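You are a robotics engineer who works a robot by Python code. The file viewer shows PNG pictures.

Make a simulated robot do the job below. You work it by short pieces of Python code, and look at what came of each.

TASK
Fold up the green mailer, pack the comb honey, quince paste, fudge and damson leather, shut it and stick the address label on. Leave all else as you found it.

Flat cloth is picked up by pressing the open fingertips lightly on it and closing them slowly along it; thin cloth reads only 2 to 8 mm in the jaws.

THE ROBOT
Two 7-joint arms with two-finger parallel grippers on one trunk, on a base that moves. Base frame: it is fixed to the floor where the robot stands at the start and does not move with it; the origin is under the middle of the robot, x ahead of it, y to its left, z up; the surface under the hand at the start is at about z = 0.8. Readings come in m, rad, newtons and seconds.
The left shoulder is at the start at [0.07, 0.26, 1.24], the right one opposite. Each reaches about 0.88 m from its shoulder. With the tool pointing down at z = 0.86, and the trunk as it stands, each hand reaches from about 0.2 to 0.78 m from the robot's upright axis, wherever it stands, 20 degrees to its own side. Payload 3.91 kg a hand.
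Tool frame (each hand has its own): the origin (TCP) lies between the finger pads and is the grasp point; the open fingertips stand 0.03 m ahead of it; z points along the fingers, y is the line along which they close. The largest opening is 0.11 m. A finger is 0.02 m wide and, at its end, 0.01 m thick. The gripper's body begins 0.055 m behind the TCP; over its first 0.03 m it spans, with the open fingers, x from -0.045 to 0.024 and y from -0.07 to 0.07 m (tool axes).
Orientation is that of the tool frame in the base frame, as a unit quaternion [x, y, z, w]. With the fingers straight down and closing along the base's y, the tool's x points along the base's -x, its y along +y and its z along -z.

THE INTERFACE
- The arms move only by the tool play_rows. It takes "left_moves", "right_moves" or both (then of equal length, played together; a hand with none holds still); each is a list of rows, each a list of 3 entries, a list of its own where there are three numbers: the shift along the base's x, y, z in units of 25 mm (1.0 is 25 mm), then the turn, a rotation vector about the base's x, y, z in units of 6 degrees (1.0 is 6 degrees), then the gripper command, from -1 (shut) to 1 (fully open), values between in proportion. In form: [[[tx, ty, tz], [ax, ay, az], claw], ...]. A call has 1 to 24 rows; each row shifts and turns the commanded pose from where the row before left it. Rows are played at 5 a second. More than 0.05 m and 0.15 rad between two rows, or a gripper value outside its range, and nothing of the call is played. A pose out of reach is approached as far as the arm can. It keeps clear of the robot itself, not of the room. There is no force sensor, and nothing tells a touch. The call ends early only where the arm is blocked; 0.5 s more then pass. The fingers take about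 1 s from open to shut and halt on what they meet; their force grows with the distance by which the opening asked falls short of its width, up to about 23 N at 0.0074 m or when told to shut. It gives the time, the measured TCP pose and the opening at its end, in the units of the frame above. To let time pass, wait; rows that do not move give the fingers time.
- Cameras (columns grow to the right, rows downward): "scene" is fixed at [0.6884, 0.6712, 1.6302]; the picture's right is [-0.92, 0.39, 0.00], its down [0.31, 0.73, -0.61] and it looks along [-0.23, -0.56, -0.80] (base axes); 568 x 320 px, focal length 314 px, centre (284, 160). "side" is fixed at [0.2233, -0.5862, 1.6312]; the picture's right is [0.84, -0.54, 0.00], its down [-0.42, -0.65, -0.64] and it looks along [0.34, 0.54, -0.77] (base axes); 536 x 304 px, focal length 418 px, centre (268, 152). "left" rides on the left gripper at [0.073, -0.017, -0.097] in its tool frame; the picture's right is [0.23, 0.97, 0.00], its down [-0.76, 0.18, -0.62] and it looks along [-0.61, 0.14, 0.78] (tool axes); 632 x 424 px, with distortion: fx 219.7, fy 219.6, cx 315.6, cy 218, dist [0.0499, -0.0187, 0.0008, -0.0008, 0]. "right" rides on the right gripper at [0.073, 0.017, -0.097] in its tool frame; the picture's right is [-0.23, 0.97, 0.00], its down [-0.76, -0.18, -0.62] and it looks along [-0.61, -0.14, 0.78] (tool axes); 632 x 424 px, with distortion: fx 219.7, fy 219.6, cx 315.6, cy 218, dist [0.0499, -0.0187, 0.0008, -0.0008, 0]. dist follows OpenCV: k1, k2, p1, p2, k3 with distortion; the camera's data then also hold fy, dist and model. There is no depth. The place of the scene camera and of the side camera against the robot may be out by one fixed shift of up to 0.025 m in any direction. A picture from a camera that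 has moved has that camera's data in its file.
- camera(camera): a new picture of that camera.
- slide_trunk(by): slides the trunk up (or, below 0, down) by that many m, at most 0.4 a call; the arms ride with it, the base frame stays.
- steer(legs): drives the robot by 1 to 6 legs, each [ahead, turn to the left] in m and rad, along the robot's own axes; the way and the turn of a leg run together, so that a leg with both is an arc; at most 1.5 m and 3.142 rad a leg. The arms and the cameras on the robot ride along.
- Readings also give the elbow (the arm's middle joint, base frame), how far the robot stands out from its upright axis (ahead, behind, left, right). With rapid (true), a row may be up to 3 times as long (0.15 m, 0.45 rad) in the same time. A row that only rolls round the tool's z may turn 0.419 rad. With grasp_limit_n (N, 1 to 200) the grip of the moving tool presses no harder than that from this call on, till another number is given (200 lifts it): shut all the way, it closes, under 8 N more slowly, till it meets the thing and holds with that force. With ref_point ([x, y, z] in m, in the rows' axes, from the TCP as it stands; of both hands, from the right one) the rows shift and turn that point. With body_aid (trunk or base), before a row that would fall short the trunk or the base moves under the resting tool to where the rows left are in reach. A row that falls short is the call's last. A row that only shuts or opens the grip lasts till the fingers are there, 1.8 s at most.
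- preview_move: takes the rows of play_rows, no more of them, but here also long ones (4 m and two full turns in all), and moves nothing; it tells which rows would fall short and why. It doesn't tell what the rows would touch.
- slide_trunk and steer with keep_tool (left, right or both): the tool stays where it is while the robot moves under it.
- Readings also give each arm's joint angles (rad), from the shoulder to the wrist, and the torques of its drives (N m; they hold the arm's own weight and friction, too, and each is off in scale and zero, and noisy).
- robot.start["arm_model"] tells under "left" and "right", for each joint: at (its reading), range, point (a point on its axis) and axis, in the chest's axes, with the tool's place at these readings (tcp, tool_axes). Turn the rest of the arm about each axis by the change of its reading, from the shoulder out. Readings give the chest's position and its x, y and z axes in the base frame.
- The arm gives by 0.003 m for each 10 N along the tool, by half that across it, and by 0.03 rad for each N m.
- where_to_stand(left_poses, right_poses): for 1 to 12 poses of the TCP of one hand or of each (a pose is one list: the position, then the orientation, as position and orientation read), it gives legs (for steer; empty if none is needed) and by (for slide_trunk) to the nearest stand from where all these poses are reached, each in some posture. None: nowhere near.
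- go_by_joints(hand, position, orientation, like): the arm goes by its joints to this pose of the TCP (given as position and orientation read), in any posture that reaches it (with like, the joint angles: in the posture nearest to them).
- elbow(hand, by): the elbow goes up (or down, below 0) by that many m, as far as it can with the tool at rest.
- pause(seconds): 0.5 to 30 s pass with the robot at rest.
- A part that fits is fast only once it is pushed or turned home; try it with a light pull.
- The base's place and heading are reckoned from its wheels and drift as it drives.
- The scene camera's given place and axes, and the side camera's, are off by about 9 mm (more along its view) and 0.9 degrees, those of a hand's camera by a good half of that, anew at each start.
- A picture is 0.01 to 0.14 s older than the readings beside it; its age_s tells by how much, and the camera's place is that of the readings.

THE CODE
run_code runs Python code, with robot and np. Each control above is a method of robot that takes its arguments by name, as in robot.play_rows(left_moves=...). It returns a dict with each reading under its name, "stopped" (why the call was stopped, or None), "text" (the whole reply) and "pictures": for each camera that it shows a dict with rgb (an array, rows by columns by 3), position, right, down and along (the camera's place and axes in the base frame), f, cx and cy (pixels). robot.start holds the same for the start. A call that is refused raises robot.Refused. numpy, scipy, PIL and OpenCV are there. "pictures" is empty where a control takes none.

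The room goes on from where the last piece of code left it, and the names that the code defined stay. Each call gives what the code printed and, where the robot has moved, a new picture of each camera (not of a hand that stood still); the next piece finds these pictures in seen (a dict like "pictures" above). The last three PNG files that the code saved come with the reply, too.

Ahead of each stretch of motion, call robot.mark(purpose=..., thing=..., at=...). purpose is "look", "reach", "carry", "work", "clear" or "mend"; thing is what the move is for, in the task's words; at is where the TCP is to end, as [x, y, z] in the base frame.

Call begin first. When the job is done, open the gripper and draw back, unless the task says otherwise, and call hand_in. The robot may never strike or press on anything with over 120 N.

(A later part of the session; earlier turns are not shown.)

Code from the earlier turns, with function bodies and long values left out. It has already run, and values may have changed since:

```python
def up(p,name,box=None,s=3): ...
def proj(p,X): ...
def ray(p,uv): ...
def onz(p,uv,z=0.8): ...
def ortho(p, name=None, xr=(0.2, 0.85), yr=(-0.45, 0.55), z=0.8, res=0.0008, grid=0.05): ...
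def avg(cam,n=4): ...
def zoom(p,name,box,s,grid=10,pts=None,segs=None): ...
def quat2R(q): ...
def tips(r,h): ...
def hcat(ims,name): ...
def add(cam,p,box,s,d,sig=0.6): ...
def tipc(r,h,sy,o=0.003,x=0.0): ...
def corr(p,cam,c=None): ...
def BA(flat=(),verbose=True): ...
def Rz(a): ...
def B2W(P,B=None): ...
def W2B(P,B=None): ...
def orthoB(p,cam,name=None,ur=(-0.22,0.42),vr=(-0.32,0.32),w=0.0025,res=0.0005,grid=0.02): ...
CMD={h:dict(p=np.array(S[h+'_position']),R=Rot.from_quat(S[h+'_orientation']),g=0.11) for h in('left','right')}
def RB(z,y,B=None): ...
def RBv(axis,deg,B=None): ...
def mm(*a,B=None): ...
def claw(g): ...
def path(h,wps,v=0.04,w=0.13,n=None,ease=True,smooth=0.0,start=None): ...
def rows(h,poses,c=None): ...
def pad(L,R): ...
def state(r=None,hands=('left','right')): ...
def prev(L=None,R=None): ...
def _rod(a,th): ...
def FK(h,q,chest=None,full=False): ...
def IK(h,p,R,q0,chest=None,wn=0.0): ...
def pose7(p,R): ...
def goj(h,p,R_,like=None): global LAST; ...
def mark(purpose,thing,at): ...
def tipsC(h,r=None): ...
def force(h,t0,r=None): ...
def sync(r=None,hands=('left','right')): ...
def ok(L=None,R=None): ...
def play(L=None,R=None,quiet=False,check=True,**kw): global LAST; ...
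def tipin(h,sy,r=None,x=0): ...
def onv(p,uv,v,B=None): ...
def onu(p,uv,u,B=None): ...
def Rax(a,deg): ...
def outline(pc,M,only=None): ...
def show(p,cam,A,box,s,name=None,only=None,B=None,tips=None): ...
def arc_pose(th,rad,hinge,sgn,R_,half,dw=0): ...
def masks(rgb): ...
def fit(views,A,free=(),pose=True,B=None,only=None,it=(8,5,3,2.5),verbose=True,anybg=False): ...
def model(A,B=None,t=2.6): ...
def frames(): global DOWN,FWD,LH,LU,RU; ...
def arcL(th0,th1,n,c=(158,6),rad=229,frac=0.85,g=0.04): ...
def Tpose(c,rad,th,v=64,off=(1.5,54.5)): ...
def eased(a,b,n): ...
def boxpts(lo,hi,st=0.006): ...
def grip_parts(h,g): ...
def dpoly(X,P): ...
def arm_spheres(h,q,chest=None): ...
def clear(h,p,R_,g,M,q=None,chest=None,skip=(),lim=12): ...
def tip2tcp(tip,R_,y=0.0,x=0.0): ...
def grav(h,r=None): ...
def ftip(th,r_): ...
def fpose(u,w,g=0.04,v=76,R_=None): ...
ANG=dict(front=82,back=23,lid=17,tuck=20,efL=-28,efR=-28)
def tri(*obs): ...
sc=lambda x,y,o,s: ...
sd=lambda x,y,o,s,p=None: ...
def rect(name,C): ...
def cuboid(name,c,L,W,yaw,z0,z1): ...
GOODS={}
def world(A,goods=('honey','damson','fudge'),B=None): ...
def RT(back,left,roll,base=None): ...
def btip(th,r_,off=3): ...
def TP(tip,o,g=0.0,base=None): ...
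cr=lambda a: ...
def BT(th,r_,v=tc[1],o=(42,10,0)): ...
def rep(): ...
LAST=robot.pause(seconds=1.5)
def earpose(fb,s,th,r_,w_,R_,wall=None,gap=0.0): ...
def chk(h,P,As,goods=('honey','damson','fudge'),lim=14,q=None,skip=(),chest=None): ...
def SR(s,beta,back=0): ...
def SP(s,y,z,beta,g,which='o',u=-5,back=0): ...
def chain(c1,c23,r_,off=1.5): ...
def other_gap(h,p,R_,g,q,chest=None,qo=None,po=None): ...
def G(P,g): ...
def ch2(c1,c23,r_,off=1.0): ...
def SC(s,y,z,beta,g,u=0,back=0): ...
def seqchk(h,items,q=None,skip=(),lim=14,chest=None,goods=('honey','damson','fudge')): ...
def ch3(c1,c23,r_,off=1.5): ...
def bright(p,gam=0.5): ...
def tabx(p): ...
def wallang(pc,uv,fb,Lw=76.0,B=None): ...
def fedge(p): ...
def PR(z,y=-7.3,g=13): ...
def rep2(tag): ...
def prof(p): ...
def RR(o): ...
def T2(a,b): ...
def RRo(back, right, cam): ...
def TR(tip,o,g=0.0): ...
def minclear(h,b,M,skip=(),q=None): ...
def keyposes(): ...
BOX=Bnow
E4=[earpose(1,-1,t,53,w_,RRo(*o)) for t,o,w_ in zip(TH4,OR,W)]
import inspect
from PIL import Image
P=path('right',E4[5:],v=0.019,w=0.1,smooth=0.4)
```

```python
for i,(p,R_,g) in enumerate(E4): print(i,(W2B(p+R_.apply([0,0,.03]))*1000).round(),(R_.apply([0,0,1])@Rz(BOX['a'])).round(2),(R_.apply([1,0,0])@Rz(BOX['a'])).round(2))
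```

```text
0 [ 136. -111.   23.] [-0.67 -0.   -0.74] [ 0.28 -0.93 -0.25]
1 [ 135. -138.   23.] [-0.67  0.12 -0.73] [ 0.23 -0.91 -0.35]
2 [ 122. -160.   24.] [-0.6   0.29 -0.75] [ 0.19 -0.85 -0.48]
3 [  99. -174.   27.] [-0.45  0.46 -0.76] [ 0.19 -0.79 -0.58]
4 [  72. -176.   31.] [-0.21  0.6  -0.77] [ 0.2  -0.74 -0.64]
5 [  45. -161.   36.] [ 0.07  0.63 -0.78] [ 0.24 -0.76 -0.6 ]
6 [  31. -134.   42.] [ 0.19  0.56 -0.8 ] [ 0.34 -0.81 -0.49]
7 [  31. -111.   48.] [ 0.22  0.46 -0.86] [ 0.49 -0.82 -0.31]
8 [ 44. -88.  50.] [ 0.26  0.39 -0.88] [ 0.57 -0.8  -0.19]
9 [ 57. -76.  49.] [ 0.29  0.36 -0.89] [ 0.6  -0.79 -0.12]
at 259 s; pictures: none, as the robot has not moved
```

```python
ANG['ebR']=86
BT_={'c':np.array([0.36,0.125,0.8]),'a':np.radians(2.0)}
b_now=dict(BOX)
BOX.update(BT_); frames(); hov=SP(-1,170,55,2.5,110,'o'); BOX.update(b_now); frames()
REL=[E4[8],E4[7],E4[6],TR((24,-152,62),(-5,30,-66),0.0),TR((5,-185,105),(0,15,-40),0.03)]
print((REL[3][1].apply([0,0,1])@Rz(BOX['a'])).round(2),(REL[3][1].apply([1,0,0])@Rz(BOX['a'])).round(2))
print('hover in B now',(W2B(hov[0])*1000).round())
P=path('right',REL,v=0.03,w=0.13,smooth=0.4)
q=chk('right',P,ANG,lim=25)
```

```text
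[ 0.09  0.5  -0.86] [ 0.41 -0.81 -0.43]
hover in B now [ 114. -171.   87.]
0 [ 47. -86.  49.] [ 1.36 -0.03 -2.22  2.29 -1.13 -1.06  1.82] 0.2 [(11, 'f+', 'ebR'), (17, 'body', 'lid'), (18, 'f-', 'ebR'), (18, 'body', 'dR'), (24, 'body', 'efR')]
1 [  34. -106.   48.] [ 1.23  0.19 -2.13  2.35 -0.99 -1.15  1.57] 0.1 [(0, 'f+', 'ebR'), (1, 'f-', 'ebR'), (15, 'body', 'dR'), (22, 'f+', 'efR')]
2 [  31. -121.   45.] [ 0.97  0.52 -1.89  2.37 -0.67 -1.13  0.97] 0.1 [(0, 'f+', 'ebR'), (0, 'f-', 'ebR'), (5, 'body', 'dR'), (19, 'f+', 'efR')]
3 [  30. -133.   44.] [ 0.77  0.69 -1.75  2.37 -0.38 -1.04  0.6 ] 0.1 [(0, 'f+', 'ebR'), (0, 'f-', 'ebR'), (12, 'body', 'dR'), (24, 'f+', 'efR')]
4 [  26. -147.   57.] [ 1.07  0.61 -1.96  2.42 -0.6  -0.97  0.98] 0.1 [(10, 'body', 'dR'), (10, 'f-', 'ebR'), (12, 'f+', 'ebR')]
5 [  21. -157.   69.] [ 1.25  0.51 -2.09  2.46 -0.71 -0.92  1.17] 0.2 [(11, 'body', 'dR'), (19, 'f-', 'ebR'), (23, 'f+', 'ebR')]
6 [  16. -165.   79.] [ 1.38  0.4  -2.18  2.5  -0.78 -0.89  1.29] 0.2 [(14, 'body', 'dR')]
7 [  11. -173.   89.] [ 1.6   0.2  -2.46  2.51 -0.5  -0.85  1.25] 3.1 [(19, 'body', 'dR')]
8 [   7. -181.  100.] [ 1.72  0.06 -2.57  2.51 -0.41 -0.76  1.23] 10.0 []
9 [   5. -185.  105.] [ 1.76  0.02 -2.57  2.51 -0.43 -0.71  1.24] 13.5 []
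at 259 s; pictures: none, as the robot has not moved
```

```python
REL=[E4[8],E4[7],E4[6],TR((28,-165,48),(-5,35,-68),0.0),TR((40,-205,62),(3,28,-58),0.0),TR((85,-245,85),(5,15,-35),0.04)]
P=path('right',REL,v=0.032,w=0.13,smooth=0.4)
q=chk('right',P,ANG,lim=25); print(ok(R=P))
```

```text
0 [ 47. -86.  49.] [ 1.36 -0.03 -2.22  2.29 -1.13 -1.06  1.82] 0.2 [(11, 'f+', 'ebR'), (18, 'body', 'lid'), (18, 'f-', 'ebR'), (18, 'body', 'dR'), (24, 'body', 'efR')]
1 [  34. -106.   48.] [ 1.23  0.2  -2.12  2.35 -0.99 -1.15  1.56] 0.1 [(0, 'f+', 'ebR'), (1, 'f-', 'ebR'), (15, 'body', 'dR'), (22, 'f+', 'efR')]
2 [  31. -121.   45.] [ 0.97  0.52 -1.89  2.37 -0.66 -1.13  0.96] 0.1 [(0, 'f-', 'ebR'), (0, 'f+', 'ebR'), (5, 'body', 'dR'), (19, 'f+', 'efR')]
3 [  31. -135.   43.] [ 0.76  0.7  -1.75  2.37 -0.37 -1.03  0.58] 0.1 [(0, 'f+', 'ebR'), (0, 'f-', 'ebR'), (12, 'body', 'dR')]
4 [  29. -162.   48.] [ 0.88  0.79 -1.81  2.38 -0.45 -0.85  0.66] 0.1 [(14, 'body', 'dR')]
5 [  34. -184.   55.] [ 1.04  0.8  -1.88  2.39 -0.6  -0.73  0.76] 0.1 [(13, 'body', 'dR')]
6 [  40. -203.   62.] [ 1.16  0.8  -1.92  2.39 -0.72 -0.6   0.8 ] 0.1 [(18, 'body', 'dR')]
7 [  52. -216.   68.] [ 1.26  0.78 -1.95  2.39 -0.8  -0.53  0.79] 0.1 [(20, 'body', 'dR')]
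8 [  65. -228.   75.] [ 1.35  0.75 -1.98  2.37 -0.86 -0.46  0.76] 0.1 [(23, 'body', 'dR')]
9 [  78. -239.   82.] [ 1.43  0.72 -2.02  2.36 -0.92 -0.4   0.71] 0.1 []
10 [  85. -245.   85.] [ 1.47  0.71 -2.03  2.35 -0.94 -0.37  0.68] 0.1 []
every row is in reach
True
at 259 s; pictures: scene, side
```

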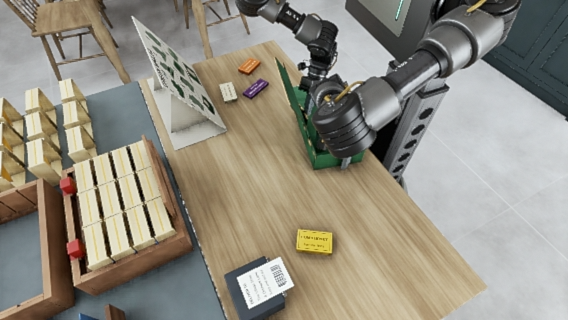

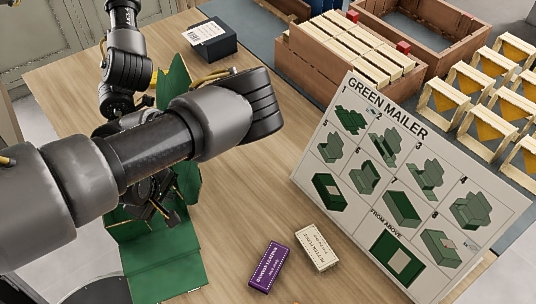

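```python
mark('clear','green mailer: right rear ear',P[-1][0])
r=play(R=P)
ps=avg('side',3); pc=avg('scene',3)
```

```text
every row is in reach
t 262.1
left B [10.5 84.9 33.2] errB [-0.2 -2.3  7.4] rot [-0.58 -0.44  0.36] w 109.5 q [ 1.34  0.28 -2.17  2.18 -1.11 -0.56  0.58] elb [0.43 0.34 1.19]
right B [  87.  -255.   115.4] errB [-0.6 -2.3  1.5] rot [ 0.8  -0.48 -0.74] w 39.6 q [ 1.36  0.76 -1.88  2.37 -1.05 -0.39  0.68] elb [ 0.36 -0.5   1.22]
at 262 s; pictures: scene, right, side
```

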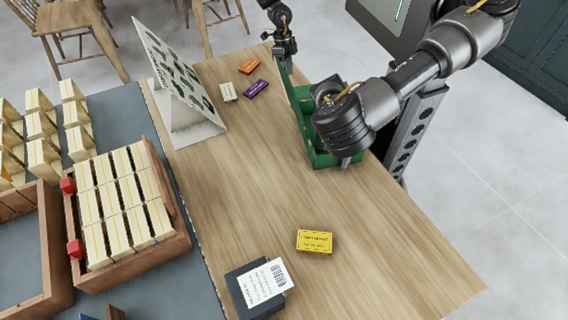

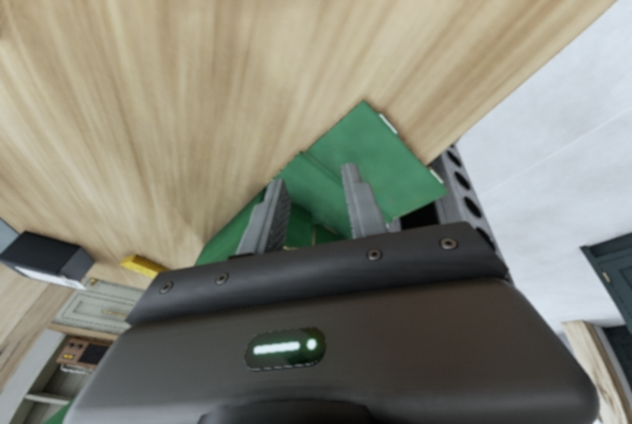

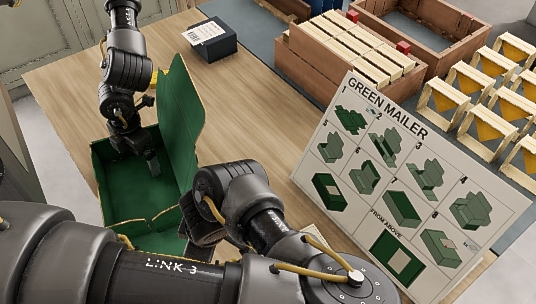

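```python
a,b=fit([('side',ps),('scene',pc)],ANG,free=('lid',),only=['oL','back','front','lid','tuck'])
show(ps,'side',ANG,(70,40,230,270),5,'a.png')
show(ps,'side',None,(70,40,230,270),5,'b.png')
```

```text
n [82, 92] rms 0.68 dx [ 1.4  0.5 -0.4  0.3] sd [0.4 0.5 0.1 0.1] {'front': 85, 'back': 86, 'lid': np.float64(-10.5), 'tuck': np.float64(-11.9), 'efL': 90, 'efR': 88, 'dL': np.float64(1.7), 'dR': np.float64(17.0), 'ebL': 90, 'ebR': 86, 'oL': 90, 'iL': 180} [0.2828 0.0705 0.8   ] -10.47
at 262 s; pictures: a.png, b.png
```

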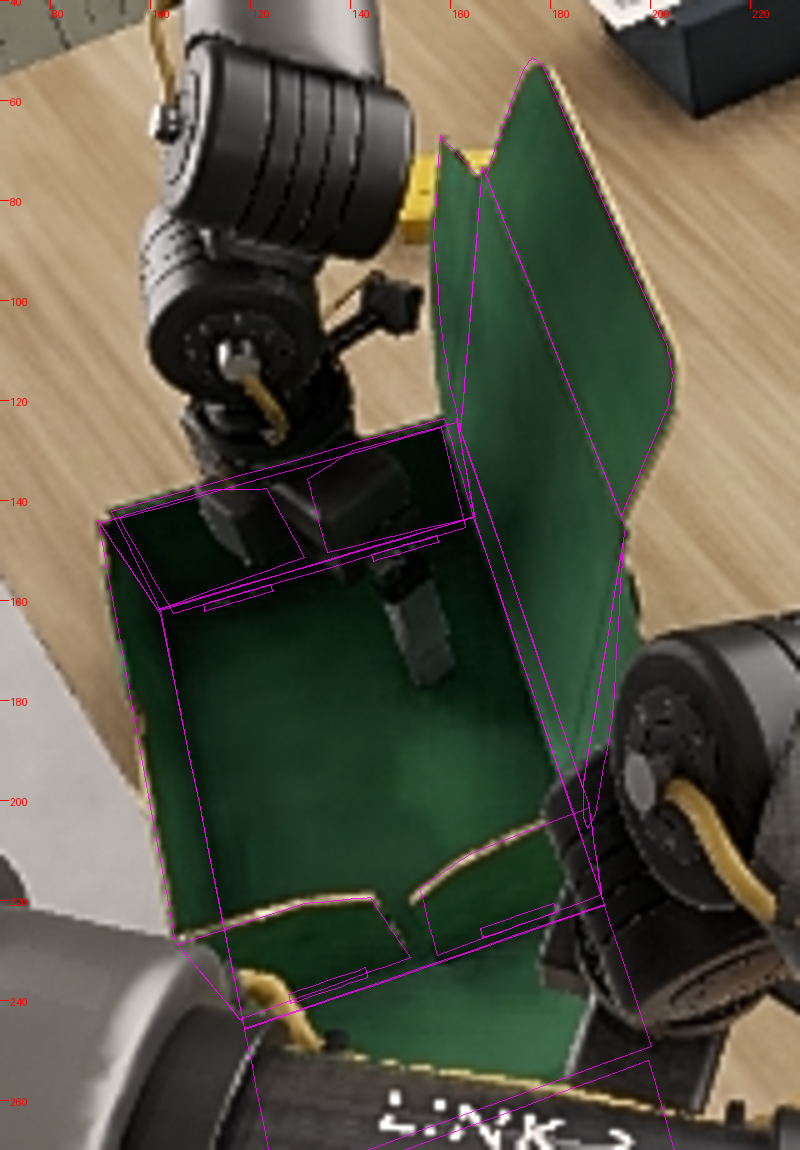

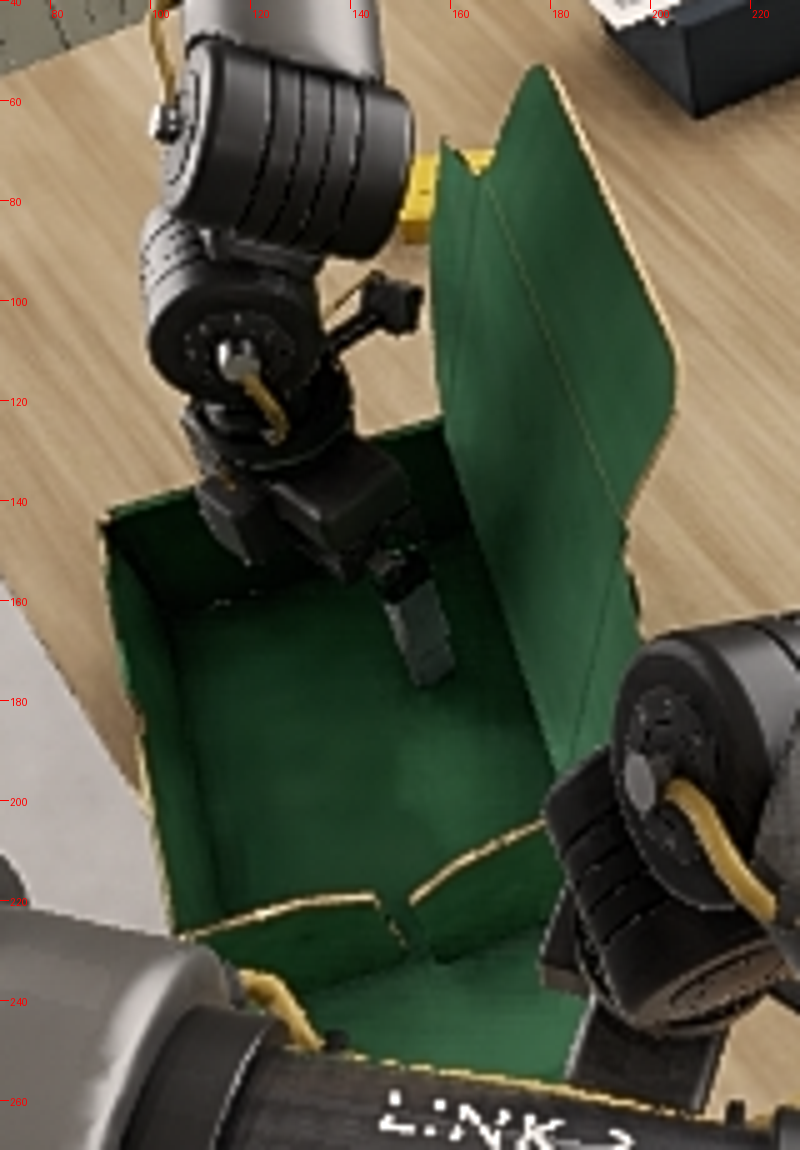

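```python
BOX.update({'c':np.array([0.282,0.0703,0.8]),'a':np.radians(-10.25)}); frames(); b_now=dict(BOX)
p0,R0=CMD['left']['p'],CMD['left']['R']
W1=[(p0+np.array([0,0.002,0.016]),R0,0.108),SC(1,-3,14,0,26,u=-22)]
PL1=path('left',W1,v=0.025,w=0.12,smooth=0.4)
q=chk('left',PL1,ANG,lim=16)
pin=SC(1,-3,14,0,0,u=-22)
BOX.update(BT_); frames(); pin2=SC(1,-3,14,0,0,u=-22); hold2=SP(1,4,0.3,-3,110,'o',-22,0); hov=SP(-1,170,50,2.5,110,'o')
chk('left',[pin2,hold2],ANG,lim=25,q=q); chk('right',[hov],ANG,lim=30)
BOX.update(b_now); frames()
print(pin[0],pin2[0],hov[0],CMD['right']['p'])
```

```text
0 [ 9. 89.  6.] [ 1.37  0.27 -2.2   2.19 -1.1  -0.54  0.59] 0.0 [(0, 'cam', 'dL'), (4, 'f+', 'base'), (5, 'f-', 'oL'), (6, 'f+', 'table'), (6, 'f-', 'table'), (7, 'f-', 'base'), (9, 'f-', 'efL'), (11, 'f-', 'iL'), (13, 'body', 'iL'), (13, 'body', 'oL'), (14, 'body', 'efL')]
1 [ 3. 96. 12.] [ 1.38  0.28 -2.2   2.23 -1.1  -0.55  0.52] 0.0 [(2, 'cam', 'dL'), (8, 'f-', 'oL'), (10, 'f+', 'base'), (11, 'f-', 'efL'), (12, 'f+', 'table'), (12, 'f-', 'table'), (13, 'f-', 'base'), (14, 'f-', 'iL')]
2 [ -4. 104.  13.] [ 1.38  0.31 -2.21  2.25 -1.11 -0.57  0.4 ] 0.1 [(5, 'cam', 'dL'), (9, 'f-', 'oL'), (10, 'f+', 'base'), (12, 'f+', 'table'), (12, 'f-', 'table'), (13, 'f-', 'efL'), (14, 'f-', 'base'), (15, 'f-', 'iL')]
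3 [-11. 112.  13.] [ 1.37  0.33 -2.22  2.28 -1.11 -0.59  0.29] 0.1 [(10, 'cam', 'dL'), (10, 'f-', 'oL'), (11, 'f+', 'base'), (13, 'f+', 'table'), (13, 'f-', 'table'), (14, 'f-', 'efL'), (15, 'f-', 'base')]
4 [-18. 120.  14.] [ 1.36  0.36 -2.22  2.3  -1.12 -0.62  0.17] 0.1 [(10, 'f-', 'oL'), (11, 'f+', 'base'), (13, 'f+', 'table'), (13, 'f-', 'table'), (14, 'f-', 'efL'), (15, 'f-', 'base'), (16, 'cam', 'dL')]
5 [-22. 123.  14.] [ 1.36  0.37 -2.23  2.31 -1.12 -0.63  0.11] 0.1 [(10, 'f-', 'oL'), (10, 'f+', 'iL'), (11, 'f+', 'base'), (12, 'f+', 'efL'), (13, 'f+', 'table'), (13, 'f-', 'table'), (13, 'f-', 'efL'), (15, 'f-', 'base'), (16, 'f-', 'iL')]
0 [-22. 124.  14.] [ 1.38  0.61 -2.14  2.2  -1.07 -0.51 -0.04] 0.0 [(0, 'f-', 'oL'), (0, 'f+', 'efL'), (0, 'f-', 'efL'), (0, 'f+', 'iL'), (3, 'f-', 'iL'), (3, 'f+', 'oL'), (11, 'f+', 'base'), (11, 'f-', 'base'), (13, 'f+', 'table'), (13, 'f-', 'table'), (18, 'f+', 'ebL'), (18, 'f-', 'ebL'), (18, 'cam', 'dL'), (21, 'body', 'iL'), (21, 'body', 'oL'), (21, 'body', 'efL'), (22, 'cam', 'lid')]
1 [-22.  76.  -3.] [ 1.37  0.38 -2.19  2.12 -1.1  -0.5   0.15] 0.0 [(-6, 'f+', 'table'), (0, 'f-', 'table'), (0, 'f+', 'base'), (0, 'f-', 'oL'), (4, 'f-', 'efL'), (5, 'f-', 'base'), (6, 'f-', 'iL'), (7, 'body', 'iL'), (7, 'body', 'oL'), (7, 'body', 'efL'), (15, 'cam', 'lid'), (18, 'cam', 'dL'), (19, 'f-', 'ebL'), (20, 'body', 'ebL'), (21, 'body', 'front')]
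0 [  -5. -242.   52.] [ 1.53  0.23 -2.13  2.11 -1.04 -0.33  0.19] 0.0 []
[0.28232713 0.19574378 0.844     ] [0.33370331 0.24765698 0.844     ] [ 0.36347877 -0.11788748  0.88237051] [ 0.32342    -0.19393784  0.91386751]
at 262 s; pictures: none, as the robot has not moved
```

```python
mark('reach','green mailer: left wall',pin[0])
play(L=PL1,quiet=True)
r=play(L=[pin]*2,grasp_limit_n=18)
mark('carry','green mailer',pin2[0])
PL=path('left',[pin2],n=8); PR_=path('right',[hov],n=8)
print([round(float((b[1]*a[1].inv()).magnitude()),3) for a,b in zip(PR_,PR_[1:])])
r=play(L=PL,R=PR_)
BOX.update(BT_); frames()
ps=avg('side',3); pc=avg('scene',3); pr=avg('right',2)
a,b=fit([('side',ps),('scene',pc),('right',pr)],ANG,free=('lid',),only=['iR','oR','oL','back','front','lid'])
```

```text
every row is in reach
every row is in reach
t 266.0
left B [-20.8 120.6  44.3] errB [ 1.2 -2.9  0.3] rot [ 0.36 -0.2   0.38] w 9.3 q [ 1.35  0.35 -2.22  2.31 -1.15 -0.63  0.16] elb [0.42 0.37 1.19]
right B [  89.3 -255.2  115.4] errB [ 1.6 -2.5  1.5] rot [ 0.8  -0.48 -0.74] w 39.6 q [ 1.36  0.76 -1.88  2.37 -1.05 -0.39  0.68] elb [ 0.35 -0.5   1.22]
[0.12, 0.12, 0.12, 0.12, 0.12, 0.12, 0.06]
every row is in reach
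t 268.9
left B [ 17.7 181.4  44.1] errB [-1.6 -2.3  0.1] rot [0.7  0.02 0.18] w 9.3 q [ 1.41  0.57 -2.2   2.2  -1.04 -0.52 -0.  ] elb [0.39 0.45 1.22]
right B [ 113.1 -174.5   84.2] errB [-0.5 -3.8  1.8] rot [ 0.79  0.24 -0.51] w 110.1 q [ 1.39  0.32 -1.93  2.12 -1.24 -0.37  0.16] elb [ 0.43 -0.35  1.21]
n [107, 82, 43] rms 0.9 dx [-2.7 -3.1 -0.1 -1.4] sd [0.2 0.2 0.1 0.7] {'front': 85, 'back': 86, 'lid': np.float64(-12.2), 'tuck': np.float64(-11.9), 'efL': 90, 'efR': 88, 'dL': np.float64(1.7), 'dR': np.float64(17.0), 'ebL': 90, 'ebR': 86, 'oL': 90, 'iL': 180} [0.3575 0.1218 0.8   ] 1.92
at 269 s; pictures: scene, right, left, side
```

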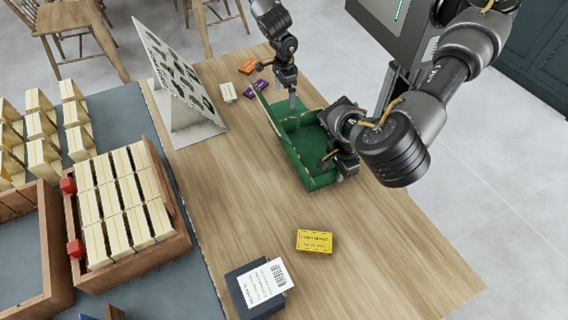

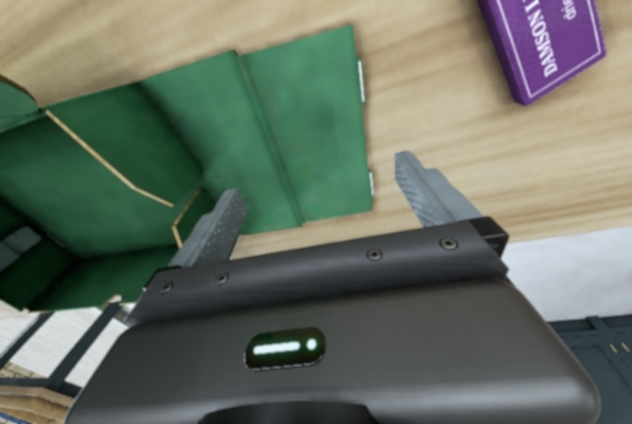

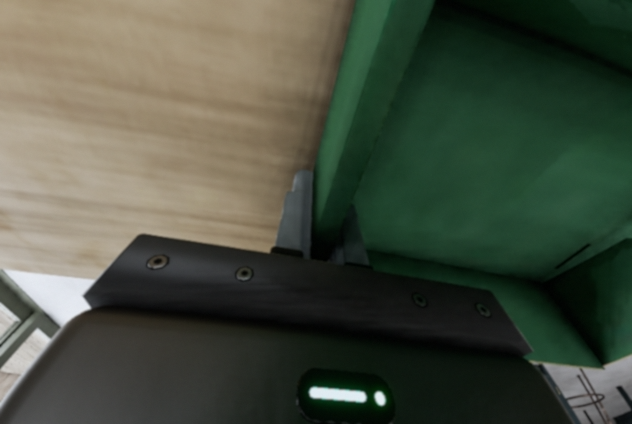

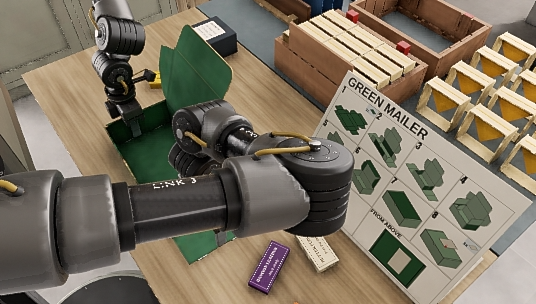

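```python
BOX.update(b); frames()
state()
print('right only'); a1,b1=fit([('right',pr)],ANG,only=['iR','oR'])
print('fixed only'); a2,b2=fit([('side',ps),('scene',pc)],ANG,only=['iR','oR','oL','back','front'])
print('all, flaps free'); a3,b3=fit([('side',ps),('scene',pc),('right',pr)],ANG,free=('oR','iR'),only=['iR','oR','oL','back','front'])
show(pr,'right',ANG,(100,0,460,260),3,'a.png',tips='right')
for h in ('left','right'): print(h,(np.array(LAST[h+'_position'])-CMD[h]['p'])*1000)
print({k:v for k,v in LAST.items() if 'base' in k or 'chest' in k})
```

```text
left B [-21.6 124.7  44.1] errB [-2.1 -1.9  0.1] rot [ 0.69 -0.13  0.18] w 9.3 q [ 1.41  0.57 -2.2   2.2  -1.04 -0.52 -0.  ] elb [0.39 0.45 1.22]
right B [  -3.3 -243.4   84.2] errB [-1.3 -3.6  1.8] rot [ 0.83  0.07 -0.51] w 110.1 q [ 1.39  0.32 -1.93  2.12 -1.24 -0.37  0.16] elb [ 0.43 -0.35  1.21]
right only
n [44] rms 0.53 dx [ 1.2 -0.1 -0.2] sd [0.4 0.2 0.1] {'front': 85, 'back': 86, 'lid': np.float64(-10.8), 'tuck': np.float64(-11.9), 'efL': 90, 'efR': 88, 'dL': np.float64(1.7), 'dR': np.float64(17.0), 'ebL': 90, 'ebR': 86, 'oL': 90, 'iL': 180} [0.3587 0.1217 0.8   ] 1.69
fixed only
n [107, 82] rms 0.94 dx [ 0.1  1.1 -0.1] sd [0.2 0.4 0.1] {'front': 85, 'back': 86, 'lid': np.float64(-10.8), 'tuck': np.float64(-11.9), 'efL': 90, 'efR': 88, 'dL': np.float64(1.7), 'dR': np.float64(17.0), 'ebL': 90, 'ebR': 86, 'oL': 90, 'iL': 180} [0.3576 0.1229 0.8   ] 1.85
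all, flaps free
n [106, 81, 42] rms 0.89 dx [-0.1 -0.1 -0.  -1.5  2.5] sd [0.2 0.2 0.1 0.6 1.6] {'front': 85, 'back': 86, 'lid': np.float64(-10.8), 'tuck': np.float64(-11.9), 'efL': 90, 'efR': 88, 'dL': np.float64(1.7), 'dR': np.float64(17.0), 'ebL': 90, 'ebR': 86, 'oL': 90, 'iL': 180, 'oR': np.float64(-1.5), 'iR': np.float64(2.5)} [0.3574 0.1217 0.8   ] 1.92
left [-2.00331396 -1.95697821  0.1       ]
right [-1.17877007 -3.6125174   1.82948705]
{'chest position': [0.0007, 0.0014, 1.2928], 'chest axes': [[1.0, 0.0014, -0.0001], [-0.0014, 1.0, -0.0001], [0.0001, 0.0001, 1.0]]}
at 269 s; pictures: a.png
```

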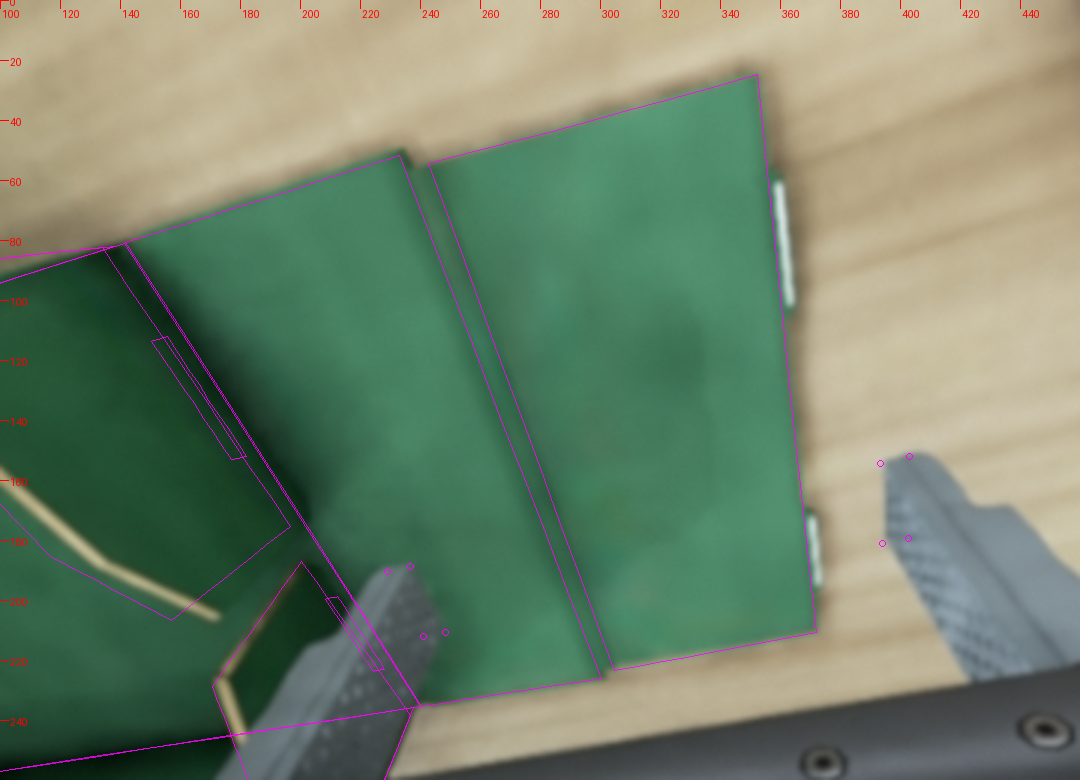

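```python
import linecache
ks=[k for k in linecache.cache if k.startswith('<')]
print(len(ks),ks[:3],ks[-3:])
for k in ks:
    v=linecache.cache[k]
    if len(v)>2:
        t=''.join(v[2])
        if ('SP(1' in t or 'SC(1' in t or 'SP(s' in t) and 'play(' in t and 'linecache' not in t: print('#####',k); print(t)
```

```text
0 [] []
at 269 s; pictures: none, as the robot has not moved
```

```python
BOX.update({'c':np.array([0.358,0.1219,0.8]),'a':np.radians(1.8)}); frames()
ANG.update(ebR=81,oR=0,iR=0,lid=-11.5)
CMD['left']['p']=CMD['left']['p']+np.array([-0.0014,-0.0022,0]); CMD['right']['p']=CMD['right']['p']+np.array([-0.001,-0.003,0.0014])
s=-1
hold=SP(1,3.2,0.5,-3,110,'o',-22,0)
ql,_,_,_=IK('left',hold[0],hold[1],LAST['left_joint angles'])
it=[(SP(s,160.3,-0.6,2.5,110,'o',0,0),{}),(SP(s,133,61.7,2.5,85,'o',0,0),dict(iR=55))]
it+=[(SP(s,*ch2(0,ps_,67),b,54,'o',0,0),dict(iR=ps_)) for ps_,b in [(74,21),(90,31),(120,43)]]
it+=[(SP(s,*ch2(0,ps_,r_),b,g,'o',0,0),dict(iR=ps_)) for ps_,r_,b,g in [(95,57,40,48),(72,44,36,36),(60,28,34,24)]]
it+=[(SC(s,*ch3(0,57,9),33,13,0,0),dict(iR=57))]
it+=[(SC(s,*ch3(c1,c23,9),90-c1-c23,3,0,0),dict(oR=c1,iR=c23)) for c1,c23 in[(22,44),(58,21),(87,3)]]
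it+=[(SP(s,y,z,b,g,'o',0,0),dict(oR=90,iR=c,ebR=89,efR=89)) for y,z,b,g,c in[(8,73,10,46,10),(7.5,68,34,90,30),(4,71,68,110,31),(4,71,66,70,31),(4,70,39,54,63),(4,67,13,54,96),(4.5,15,0,27,167)]]
q=LAST['right_joint angles']
for (p,R_,g),upd in it:
    q,e,m,el=IK('right',p,R_,q)
    print((W2B(p+R_.apply([0,0,.03]))*1000).round(),round(g*1000),q.round(2),round(e*1000,1),'gap',other_gap('right',p,R_,g,q,None,ql,hold),[c for c in clear('right',p,R_,g,world(dict(ANG,**upd),('honey','damson','fudge','quince') if 'quince' in GOODS else ('honey','damson','fudge')),q,None,lim=22) if not(c[1] in('f+','f-') and c[2] in('iR','oR','table','efR','ebR','base'))])
```

```text
[   0. -232.    2.] 110 [ 1.38  0.23 -2.12  1.98 -1.04 -0.4   0.07] 0.0 gap 155 []
[   0. -217.   64.] 85 [ 1.56  0.17 -2.13  2.1  -1.04 -0.3   0.25] 0.0 gap 149 []
[  -0. -201.   79.] 54 [ 1.41  0.47 -1.94  2.18 -0.88 -0.37 -0.07] 0.0 gap 165 []
[   0. -184.   87.] 54 [ 1.27  0.59 -1.81  2.17 -0.79 -0.35 -0.26] 0.0 gap 153 []
[   0. -153.   84.] 54 [ 1.04  0.66 -1.62  2.11 -0.68 -0.29 -0.5 ] 0.0 gap 126 []
[   0. -184.   78.] 48 [ 1.07  0.71 -1.65  2.13 -0.7  -0.28 -0.51] 0.0 gap 158 []
[   0. -207.   57.] 36 [ 1.08  0.72 -1.7   2.1  -0.72 -0.29 -0.53] 0.0 gap 186 []
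[   0. -212.   35.] 24 [ 1.05  0.71 -1.71  2.06 -0.72 -0.31 -0.56] 0.0 gap 199 []
[   0. -215.   13.] 13 [ 1.01  0.7  -1.71  2.   -0.71 -0.32 -0.61] 0.0 gap 206 [(20, 'body', 'iR')]
[  -0. -207.   43.] 3 [ 1.25  0.55 -1.87  2.1  -0.84 -0.4  -0.28] 0.0 gap 183 [(20, 'body', 'iR')]
[   0. -173.   82.] 3 [ 1.54  0.2  -2.05  2.12 -0.97 -0.32  0.21] 0.0 gap 120 [(19, 'cam', 'dR'), (20, 'body', 'iR')]
[  -0. -133.   94.] 3 [ 1.64 -0.09 -2.07  1.98 -1.07 -0.13  0.42] 0.0 gap 59 [(3, 'cam', 'dR'), (20, 'body', 'iR')]
[  -0. -112.   77.] 46 [ 1.53  0.02 -2.02  1.99 -1.   -0.27  0.29] 0.0 gap 59 [(0, 'cam', 'dR'), (5, 'body', 'iR')]
[ -0. -97.  93.] 90 [ 1.26  0.38 -1.79  2.09 -0.77 -0.4  -0.15] 0.0 gap 51 [(0, 'cam', 'dR')]
[   0. -110.  122.] 110 [ 0.65  0.68 -1.24  2.02 -0.56 -0.01 -0.82] 0.0 gap 82 []
[   0. -116.  103.] 70 [ 0.66  0.68 -1.29  1.99 -0.54 -0.01 -0.84] 0.0 gap 98 []
[   0. -110.   87.] 54 [ 1.15  0.49 -1.71  2.09 -0.72 -0.38 -0.33] 0.0 gap 81 [(7, 'cam', 'dR')]
[   0. -104.   73.] 54 [ 1.49  0.05 -2.    1.98 -0.97 -0.3   0.24] 0.0 gap 59 [(0, 'cam', 'dR')]
[  -0. -118.   15.] 27 [ 1.41 -0.11 -2.09  1.77 -1.11 -0.25  0.26] 0.0 gap 33 [(0, 'cam', 'dR'), (5, 'cam', 'lid'), (21, 'body', 'iR'), (22, 'body', 'oR')]
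at 269 s; pictures: none, as the robot has not moved
```

```python
def rollposes(u,bk,s=-1):
    it=[(SP(s,160.3,-0.6,2.5,110,'o',u,0),{}),(SP(s,133,61.7,2.5,85,'o',u,0),dict(iR=55))]
    it+=[(SP(s,*ch2(0,ps_,67),b,54,'o',u,0),dict(iR=ps_)) for ps_,b in [(74,21),(120,43)]]
    it+=[(SC(s,*ch3(0,57,9),33,13,u,bk),dict(iR=57))]
    it+=[(SC(s,*ch3(c1,c23,9),90-c1-c23,3,u,bk),dict(oR=c1,iR=c23)) for c1,c23 in[(58,21),(87,3)]]
    it+=[(SP(s,y,z,b,g,'o',u,bk),dict(oR=90,iR=c,ebR=89,efR=89)) for y,z,b,g,c in[(8,73,10,46,10),(7.6,69,22,68,22),(7.5,68,34,90,30),(7.5,68,46,107,30),(4,71,68,110,31),(4,70,39,54,63),(4,69,25,54,80),(4,67,13,54,96),(4.5,48,3,48,130),(4.5,15,0,27,167)]]
    return it
for u,bk in[(-20,0),(-28,0),(-15,-6)]:
    print('u',u,'bk',bk); q=LAST['right_joint angles']
    for (p,R_,g),upd in rollposes(u,bk):
        q,e,m,el=IK('right',p,R_,q)
        print(q.round(2),round(e*1000,1),'gap',other_gap('right',p,R_,g,q,None,ql,hold),[c for c in clear('right',p,R_,g,world(dict(ANG,**upd)),q,None,lim=22) if not(c[1] in('f+','f-') and c[2] in('iR','oR','table','efR','ebR','base'))])
```

```text
u -20 bk 0
[ 1.37  0.22 -2.13  2.03 -1.05 -0.45  0.14] 0.0 gap 154 []
[ 1.55  0.15 -2.14  2.16 -1.05 -0.34  0.32] 0.0 gap 150 []
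[ 1.4   0.47 -1.96  2.24 -0.89 -0.43 -0.03] 0.0 gap 164 []
[ 1.    0.67 -1.61  2.17 -0.69 -0.35 -0.5 ] 0.0 gap 126 []
[ 0.97  0.71 -1.69  2.06 -0.71 -0.37 -0.61] 0.0 gap 206 [(20, 'body', 'iR')]
[ 1.54  0.18 -2.06  2.18 -0.98 -0.36  0.28] 0.0 gap 120 [(20, 'body', 'iR')]
[ 1.64 -0.11 -2.07  2.04 -1.08 -0.16  0.49] 0.0 gap 59 [(20, 'body', 'iR'), (22, 'cam', 'dR')]
[ 1.53 -0.   -2.03  2.04 -1.01 -0.31  0.36] 0.0 gap 59 [(5, 'body', 'iR'), (15, 'cam', 'dR')]
[ 1.41  0.18 -1.94  2.1  -0.9  -0.42  0.15] 0.0 gap 63 [(11, 'cam', 'dR'), (20, 'body', 'iR')]
[ 1.25  0.37 -1.8   2.14 -0.78 -0.46 -0.12] 0.0 gap 51 [(12, 'cam', 'dR')]
[ 1.03  0.54 -1.6   2.16 -0.68 -0.4  -0.41] 0.0 gap 58 [(14, 'cam', 'dR')]
[ 0.58  0.68 -1.18  2.07 -0.59 -0.05 -0.84] 0.0 gap 80 []
[ 1.12  0.49 -1.71  2.15 -0.73 -0.44 -0.31] 0.0 gap 81 [(13, 'cam', 'dR')]
[ 1.36  0.25 -1.91  2.12 -0.87 -0.45  0.07] 0.0 gap 74 [(11, 'cam', 'dR')]
[ 1.49  0.03 -2.01  2.04 -0.98 -0.35  0.31] 0.0 gap 58 [(14, 'cam', 'dR')]
[ 1.48 -0.12 -2.06  1.91 -1.09 -0.26  0.38] 0.0 gap 44 [(15, 'cam', 'dR')]
[ 1.4  -0.13 -2.1   1.83 -1.12 -0.28  0.33] 0.1 gap 32 [(6, 'cam', 'dR'), (19, 'cam', 'lid'), (21, 'body', 'iR'), (22, 'body', 'oR')]
u -28 bk 0
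[ 1.36  0.22 -2.14  2.05 -1.05 -0.46  0.16] 0.0 gap 154 []
[ 1.55  0.14 -2.14  2.19 -1.05 -0.36  0.35] 0.0 gap 149 []
[ 1.39  0.46 -1.96  2.26 -0.89 -0.45 -0.  ] 0.0 gap 164 []
[ 0.99  0.67 -1.61  2.19 -0.69 -0.37 -0.5 ] 0.0 gap 126 []
[ 0.96  0.72 -1.69  2.08 -0.71 -0.39 -0.61] 0.0 gap 206 [(20, 'body', 'iR')]
[ 1.53  0.17 -2.06  2.2  -0.98 -0.38  0.31] 0.0 gap 120 [(20, 'body', 'iR')]
[ 1.63 -0.12 -2.07  2.06 -1.09 -0.17  0.52] 0.0 gap 59 [(20, 'body', 'iR')]
[ 1.52 -0.01 -2.03  2.07 -1.01 -0.33  0.39] 0.0 gap 59 [(5, 'body', 'iR')]
[ 1.41  0.17 -1.95  2.13 -0.9  -0.45  0.18] 0.0 gap 63 [(19, 'cam', 'dR'), (20, 'body', 'iR')]
[ 1.24  0.37 -1.81  2.17 -0.79 -0.48 -0.1 ] 0.0 gap 51 [(19, 'cam', 'dR')]
[ 1.02  0.54 -1.6   2.18 -0.68 -0.42 -0.4 ] 0.0 gap 58 [(22, 'cam', 'dR')]
[ 0.55  0.68 -1.16  2.09 -0.6  -0.07 -0.84] 0.0 gap 80 []
[ 1.11  0.49 -1.71  2.17 -0.73 -0.46 -0.3 ] 0.0 gap 81 [(20, 'cam', 'dR')]
[ 1.36  0.24 -1.92  2.14 -0.87 -0.47  0.09] 0.0 gap 74 [(18, 'cam', 'dR')]
[ 1.48  0.02 -2.01  2.06 -0.99 -0.36  0.34] 0.0 gap 59 [(22, 'cam', 'dR')]
[ 1.48 -0.12 -2.06  1.93 -1.1  -0.27  0.41] 0.0 gap 45 []
[ 1.4  -0.13 -2.1   1.85 -1.12 -0.3   0.36] 0.1 gap 33 [(13, 'cam', 'dR'), (21, 'body', 'iR'), (22, 'body', 'oR')]
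u -15 bk -6
[ 1.37  0.23 -2.13  2.02 -1.05 -0.44  0.12] 0.0 gap 154 []
[ 1.55  0.16 -2.14  2.15 -1.05 -0.33  0.3 ] 0.0 gap 149 []
[ 1.4   0.47 -1.95  2.22 -0.89 -0.41 -0.04] 0.0 gap 164 []
[ 1.01  0.66 -1.61  2.15 -0.69 -0.33 -0.5 ] 0.0 gap 126 []
[ 0.87  0.74 -1.61  2.1  -0.68 -0.51 -0.67] 0.0 gap 205 [(17, 'body', 'iR')]
[ 1.54  0.14 -2.09  2.22 -1.01 -0.5   0.37] 0.0 gap 120 [(17, 'body', 'iR')]
[ 1.64 -0.16 -2.09  2.08 -1.13 -0.27  0.58] 0.1 gap 59 [(17, 'body', 'iR')]
[ 1.53 -0.04 -2.06  2.09 -1.05 -0.44  0.45] 0.0 gap 59 [(3, 'body', 'iR')]
[ 1.41  0.15 -1.97  2.15 -0.92 -0.57  0.23] 0.0 gap 63 [(17, 'body', 'iR'), (22, 'cam', 'dR')]
[ 1.22  0.36 -1.8   2.19 -0.79 -0.62 -0.1 ] 0.0 gap 51 []
[ 0.96  0.54 -1.56  2.2  -0.67 -0.55 -0.44] 0.0 gap 58 []
[ 0.43  0.66 -1.04  2.12 -0.61 -0.17 -0.89] 0.0 gap 80 []
[ 1.07  0.5  -1.68  2.19 -0.72 -0.59 -0.32] 0.0 gap 81 []
[ 1.36  0.22 -1.93  2.16 -0.89 -0.6   0.13] 0.0 gap 74 [(21, 'cam', 'dR')]
[ 1.49 -0.01 -2.04  2.08 -1.02 -0.48  0.4 ] 0.0 gap 58 []
[ 1.49 -0.15 -2.09  1.95 -1.13 -0.38  0.47] 0.1 gap 46 []
[ 1.4  -0.16 -2.12  1.87 -1.15 -0.4   0.42] 0.1 gap 35 [(16, 'cam', 'dR'), (18, 'body', 'iR'), (19, 'body', 'oR'), (20, 'body', 'efR')]
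at 269 s; pictures: none, as the robot has not moved
```

```python
s=-1
c0=CMD['left']
L=[(c0['p'],c0['R'],0.03),(c0['p'],c0['R'],0.06)]+path('left',[SP(1,6,12,-3,110,'o',-22,0),SP(1,3.6,8,-3,110,'o',-22,0),hold],n=6,smooth=0.1,start=(c0['p'],c0['R'],0.075))
L=[(p,R_,max(g,min(0.11,0.03*(i+1)))) for i,(p,R_,g) in enumerate(L)]
p0=SP(s,160.3,-0.6,2.5,110,'o',0,0)
Rr=path('right',[SP(s,162,14,2.5,110,'o',0,0),p0],n=8,smooth=0.2)
mark('reach','green mailer: right side wall',p0[0])
r=play(L=L+[L[-1]],R=Rr+[Rr[-1]],grasp_limit_n=200)
print(tipin('right',1),tipin('right',-1),tipin('left',-1),tipin('left',1)); tq1=np.array(LAST['right_joint torques'])
pr=avg('right',3)
a1,b1=fit([('right',pr)],ANG,only=['iR','oR'])
show(pr,'right',ANG,(100,0,500,300),2.5,'a.png',tips='right')
```

```text
every row is in reach
t 270.9
left B [-22.9  72.5  35.6] errB [-0.9 -0.7  8. ] rot [-0.37 -0.51  0.36] w 108.9 q [ 1.39  0.36 -2.19  2.14 -1.1  -0.5   0.18] elb [0.42 0.37 1.21]
right B [  -0.9 -232.6   32.7] errB [-0.9  0.6  0.9] rot [ 0.25 -0.15 -0.31] w 110.1 q [ 1.29  0.29 -1.98  1.96 -1.16 -0.44  0.04] elb [ 0.43 -0.34  1.18]
[  -1.11412968 -286.13452512    0.09559419] [  -0.52528705 -176.16268336    5.3735942 ] [-23.04741969 128.22368105   8.12683429] [-22.30954448  19.44049243   3.13850651]
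n [25] rms 0.71 dx [ 0.7 -2.1 -0.1] sd [0.4 0.3 0.1] {'front': 85, 'back': 86, 'lid': -11.5, 'tuck': np.float64(-11.9), 'efL': 90, 'efR': 88, 'dL': np.float64(1.7), 'dR': np.float64(17.0), 'ebL': 90, 'ebR': 81, 'oL': 90, 'iL': 180, 'oR': 0, 'iR': 0} [0.3588 0.1199 0.8   ] 1.74
at 271 s; pictures: scene, right, left, side, a.png
```

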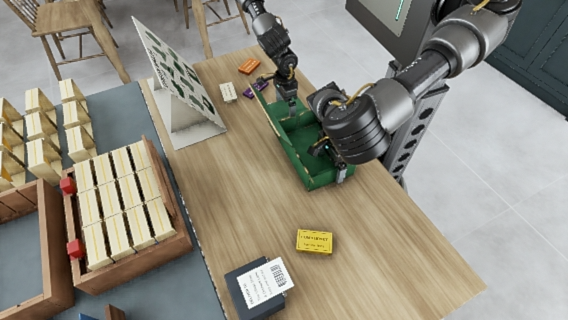

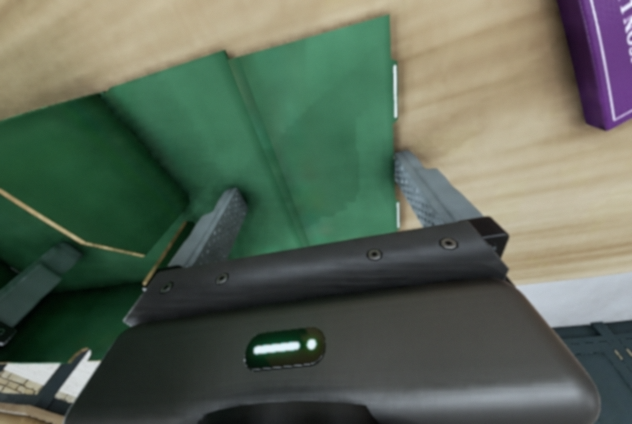

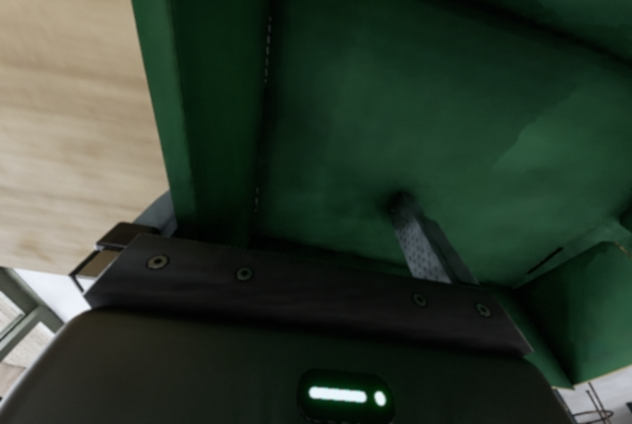

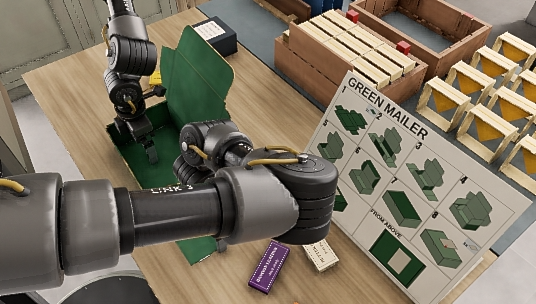

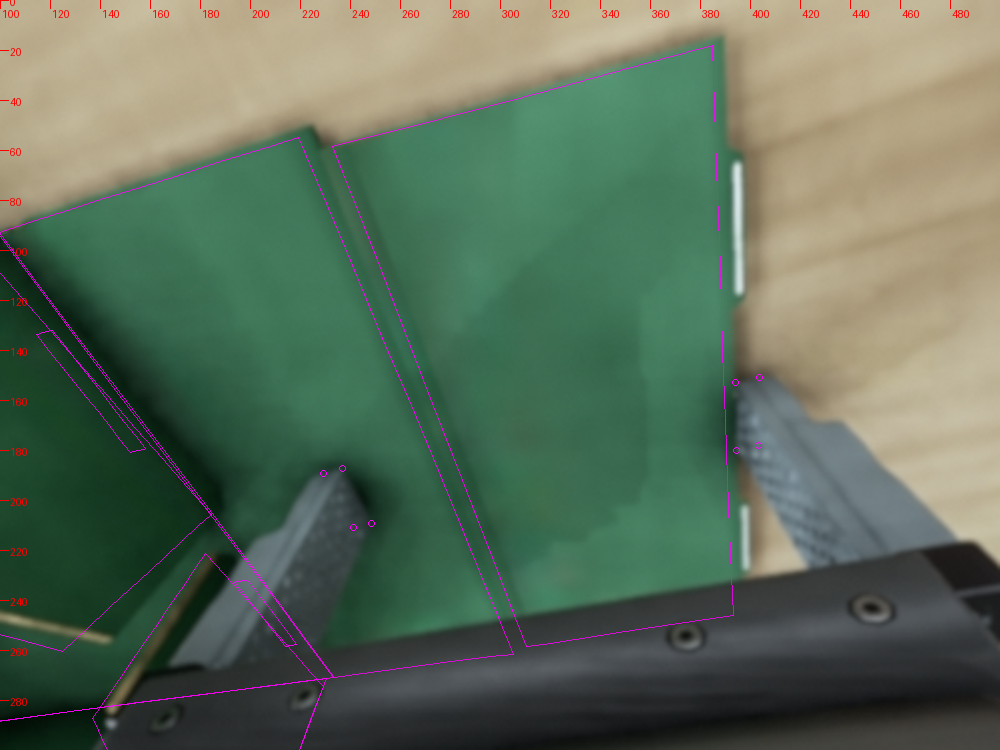

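```python
BOX.update(b1); frames()
mark('work','green mailer: right side wall',p0[0]+[0,0.026,0.062])
r=play(R=[(p0[0],p0[1],0.054)],grasp_limit_n=8,quiet=True)
print(LAST['time'],LAST['right_gripper_width'],tipin('right',1),tipin('right',-1),force('right',tq1))
g1=LAST['right_gripper_width']
assert 0.080<g1<0.107
P0=p0[0]
ev=Rz(BOX['a'])[:,1]
Rr=[(P0-[0,0,0.002],p0[1],0.054)]+[(P0+[0,0,0.078*np.sin(t)]+ev*0.85*0.078*(1-np.cos(t)),p0[1],0.054) for t in np.radians(eased(0,53,12))]
r=play(R=Rr)
print(tipin('right',1),tipin('right',-1),force('right',tq1))
pr=avg('right',2)
show(pr,'right',dict(ANG,iR=58),(100,0,500,300),2.5,'a.png',tips='right')
```

```text
every row is in reach
276.1 0.0962 [  -1.11295632 -283.87719166   -0.73451687] [  -0.88059151 -187.71516064    1.95802765] (array([ -0.4, -13.2,  -1.4]), array([-0.66, -4.07,  6.73,  1.04,  3.08, -0.12,  0.13]))
every row is in reach
t 280.7
left B [-23.8  74.3  35.5] errB [-0.9 -0.9  7.9] rot [-0.37 -0.51  0.36] w 109.2 q [ 1.39  0.37 -2.19  2.14 -1.1  -0.5   0.18] elb [0.42 0.38 1.21]
right B [  -0.2 -207.7   96.3] errB [ 0.3 -3.1  2.2] rot [-0.9  -0.36 -0.32] w 84.6 q [ 1.45  0.19 -1.96  2.08 -1.23 -0.31  0.26] elb [ 0.45 -0.3   1.24]
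[  -0.22016393 -249.19277331   65.13163637] [   0.14623615 -164.62652752   67.49295444] (array([ -4.8, -10.5,   6.2]), array([-0.61, -1.9 ,  3.64, -2.17,  2.21, -0.97, -0.01]))
at 282 s; pictures: scene, right, side, a.png
```

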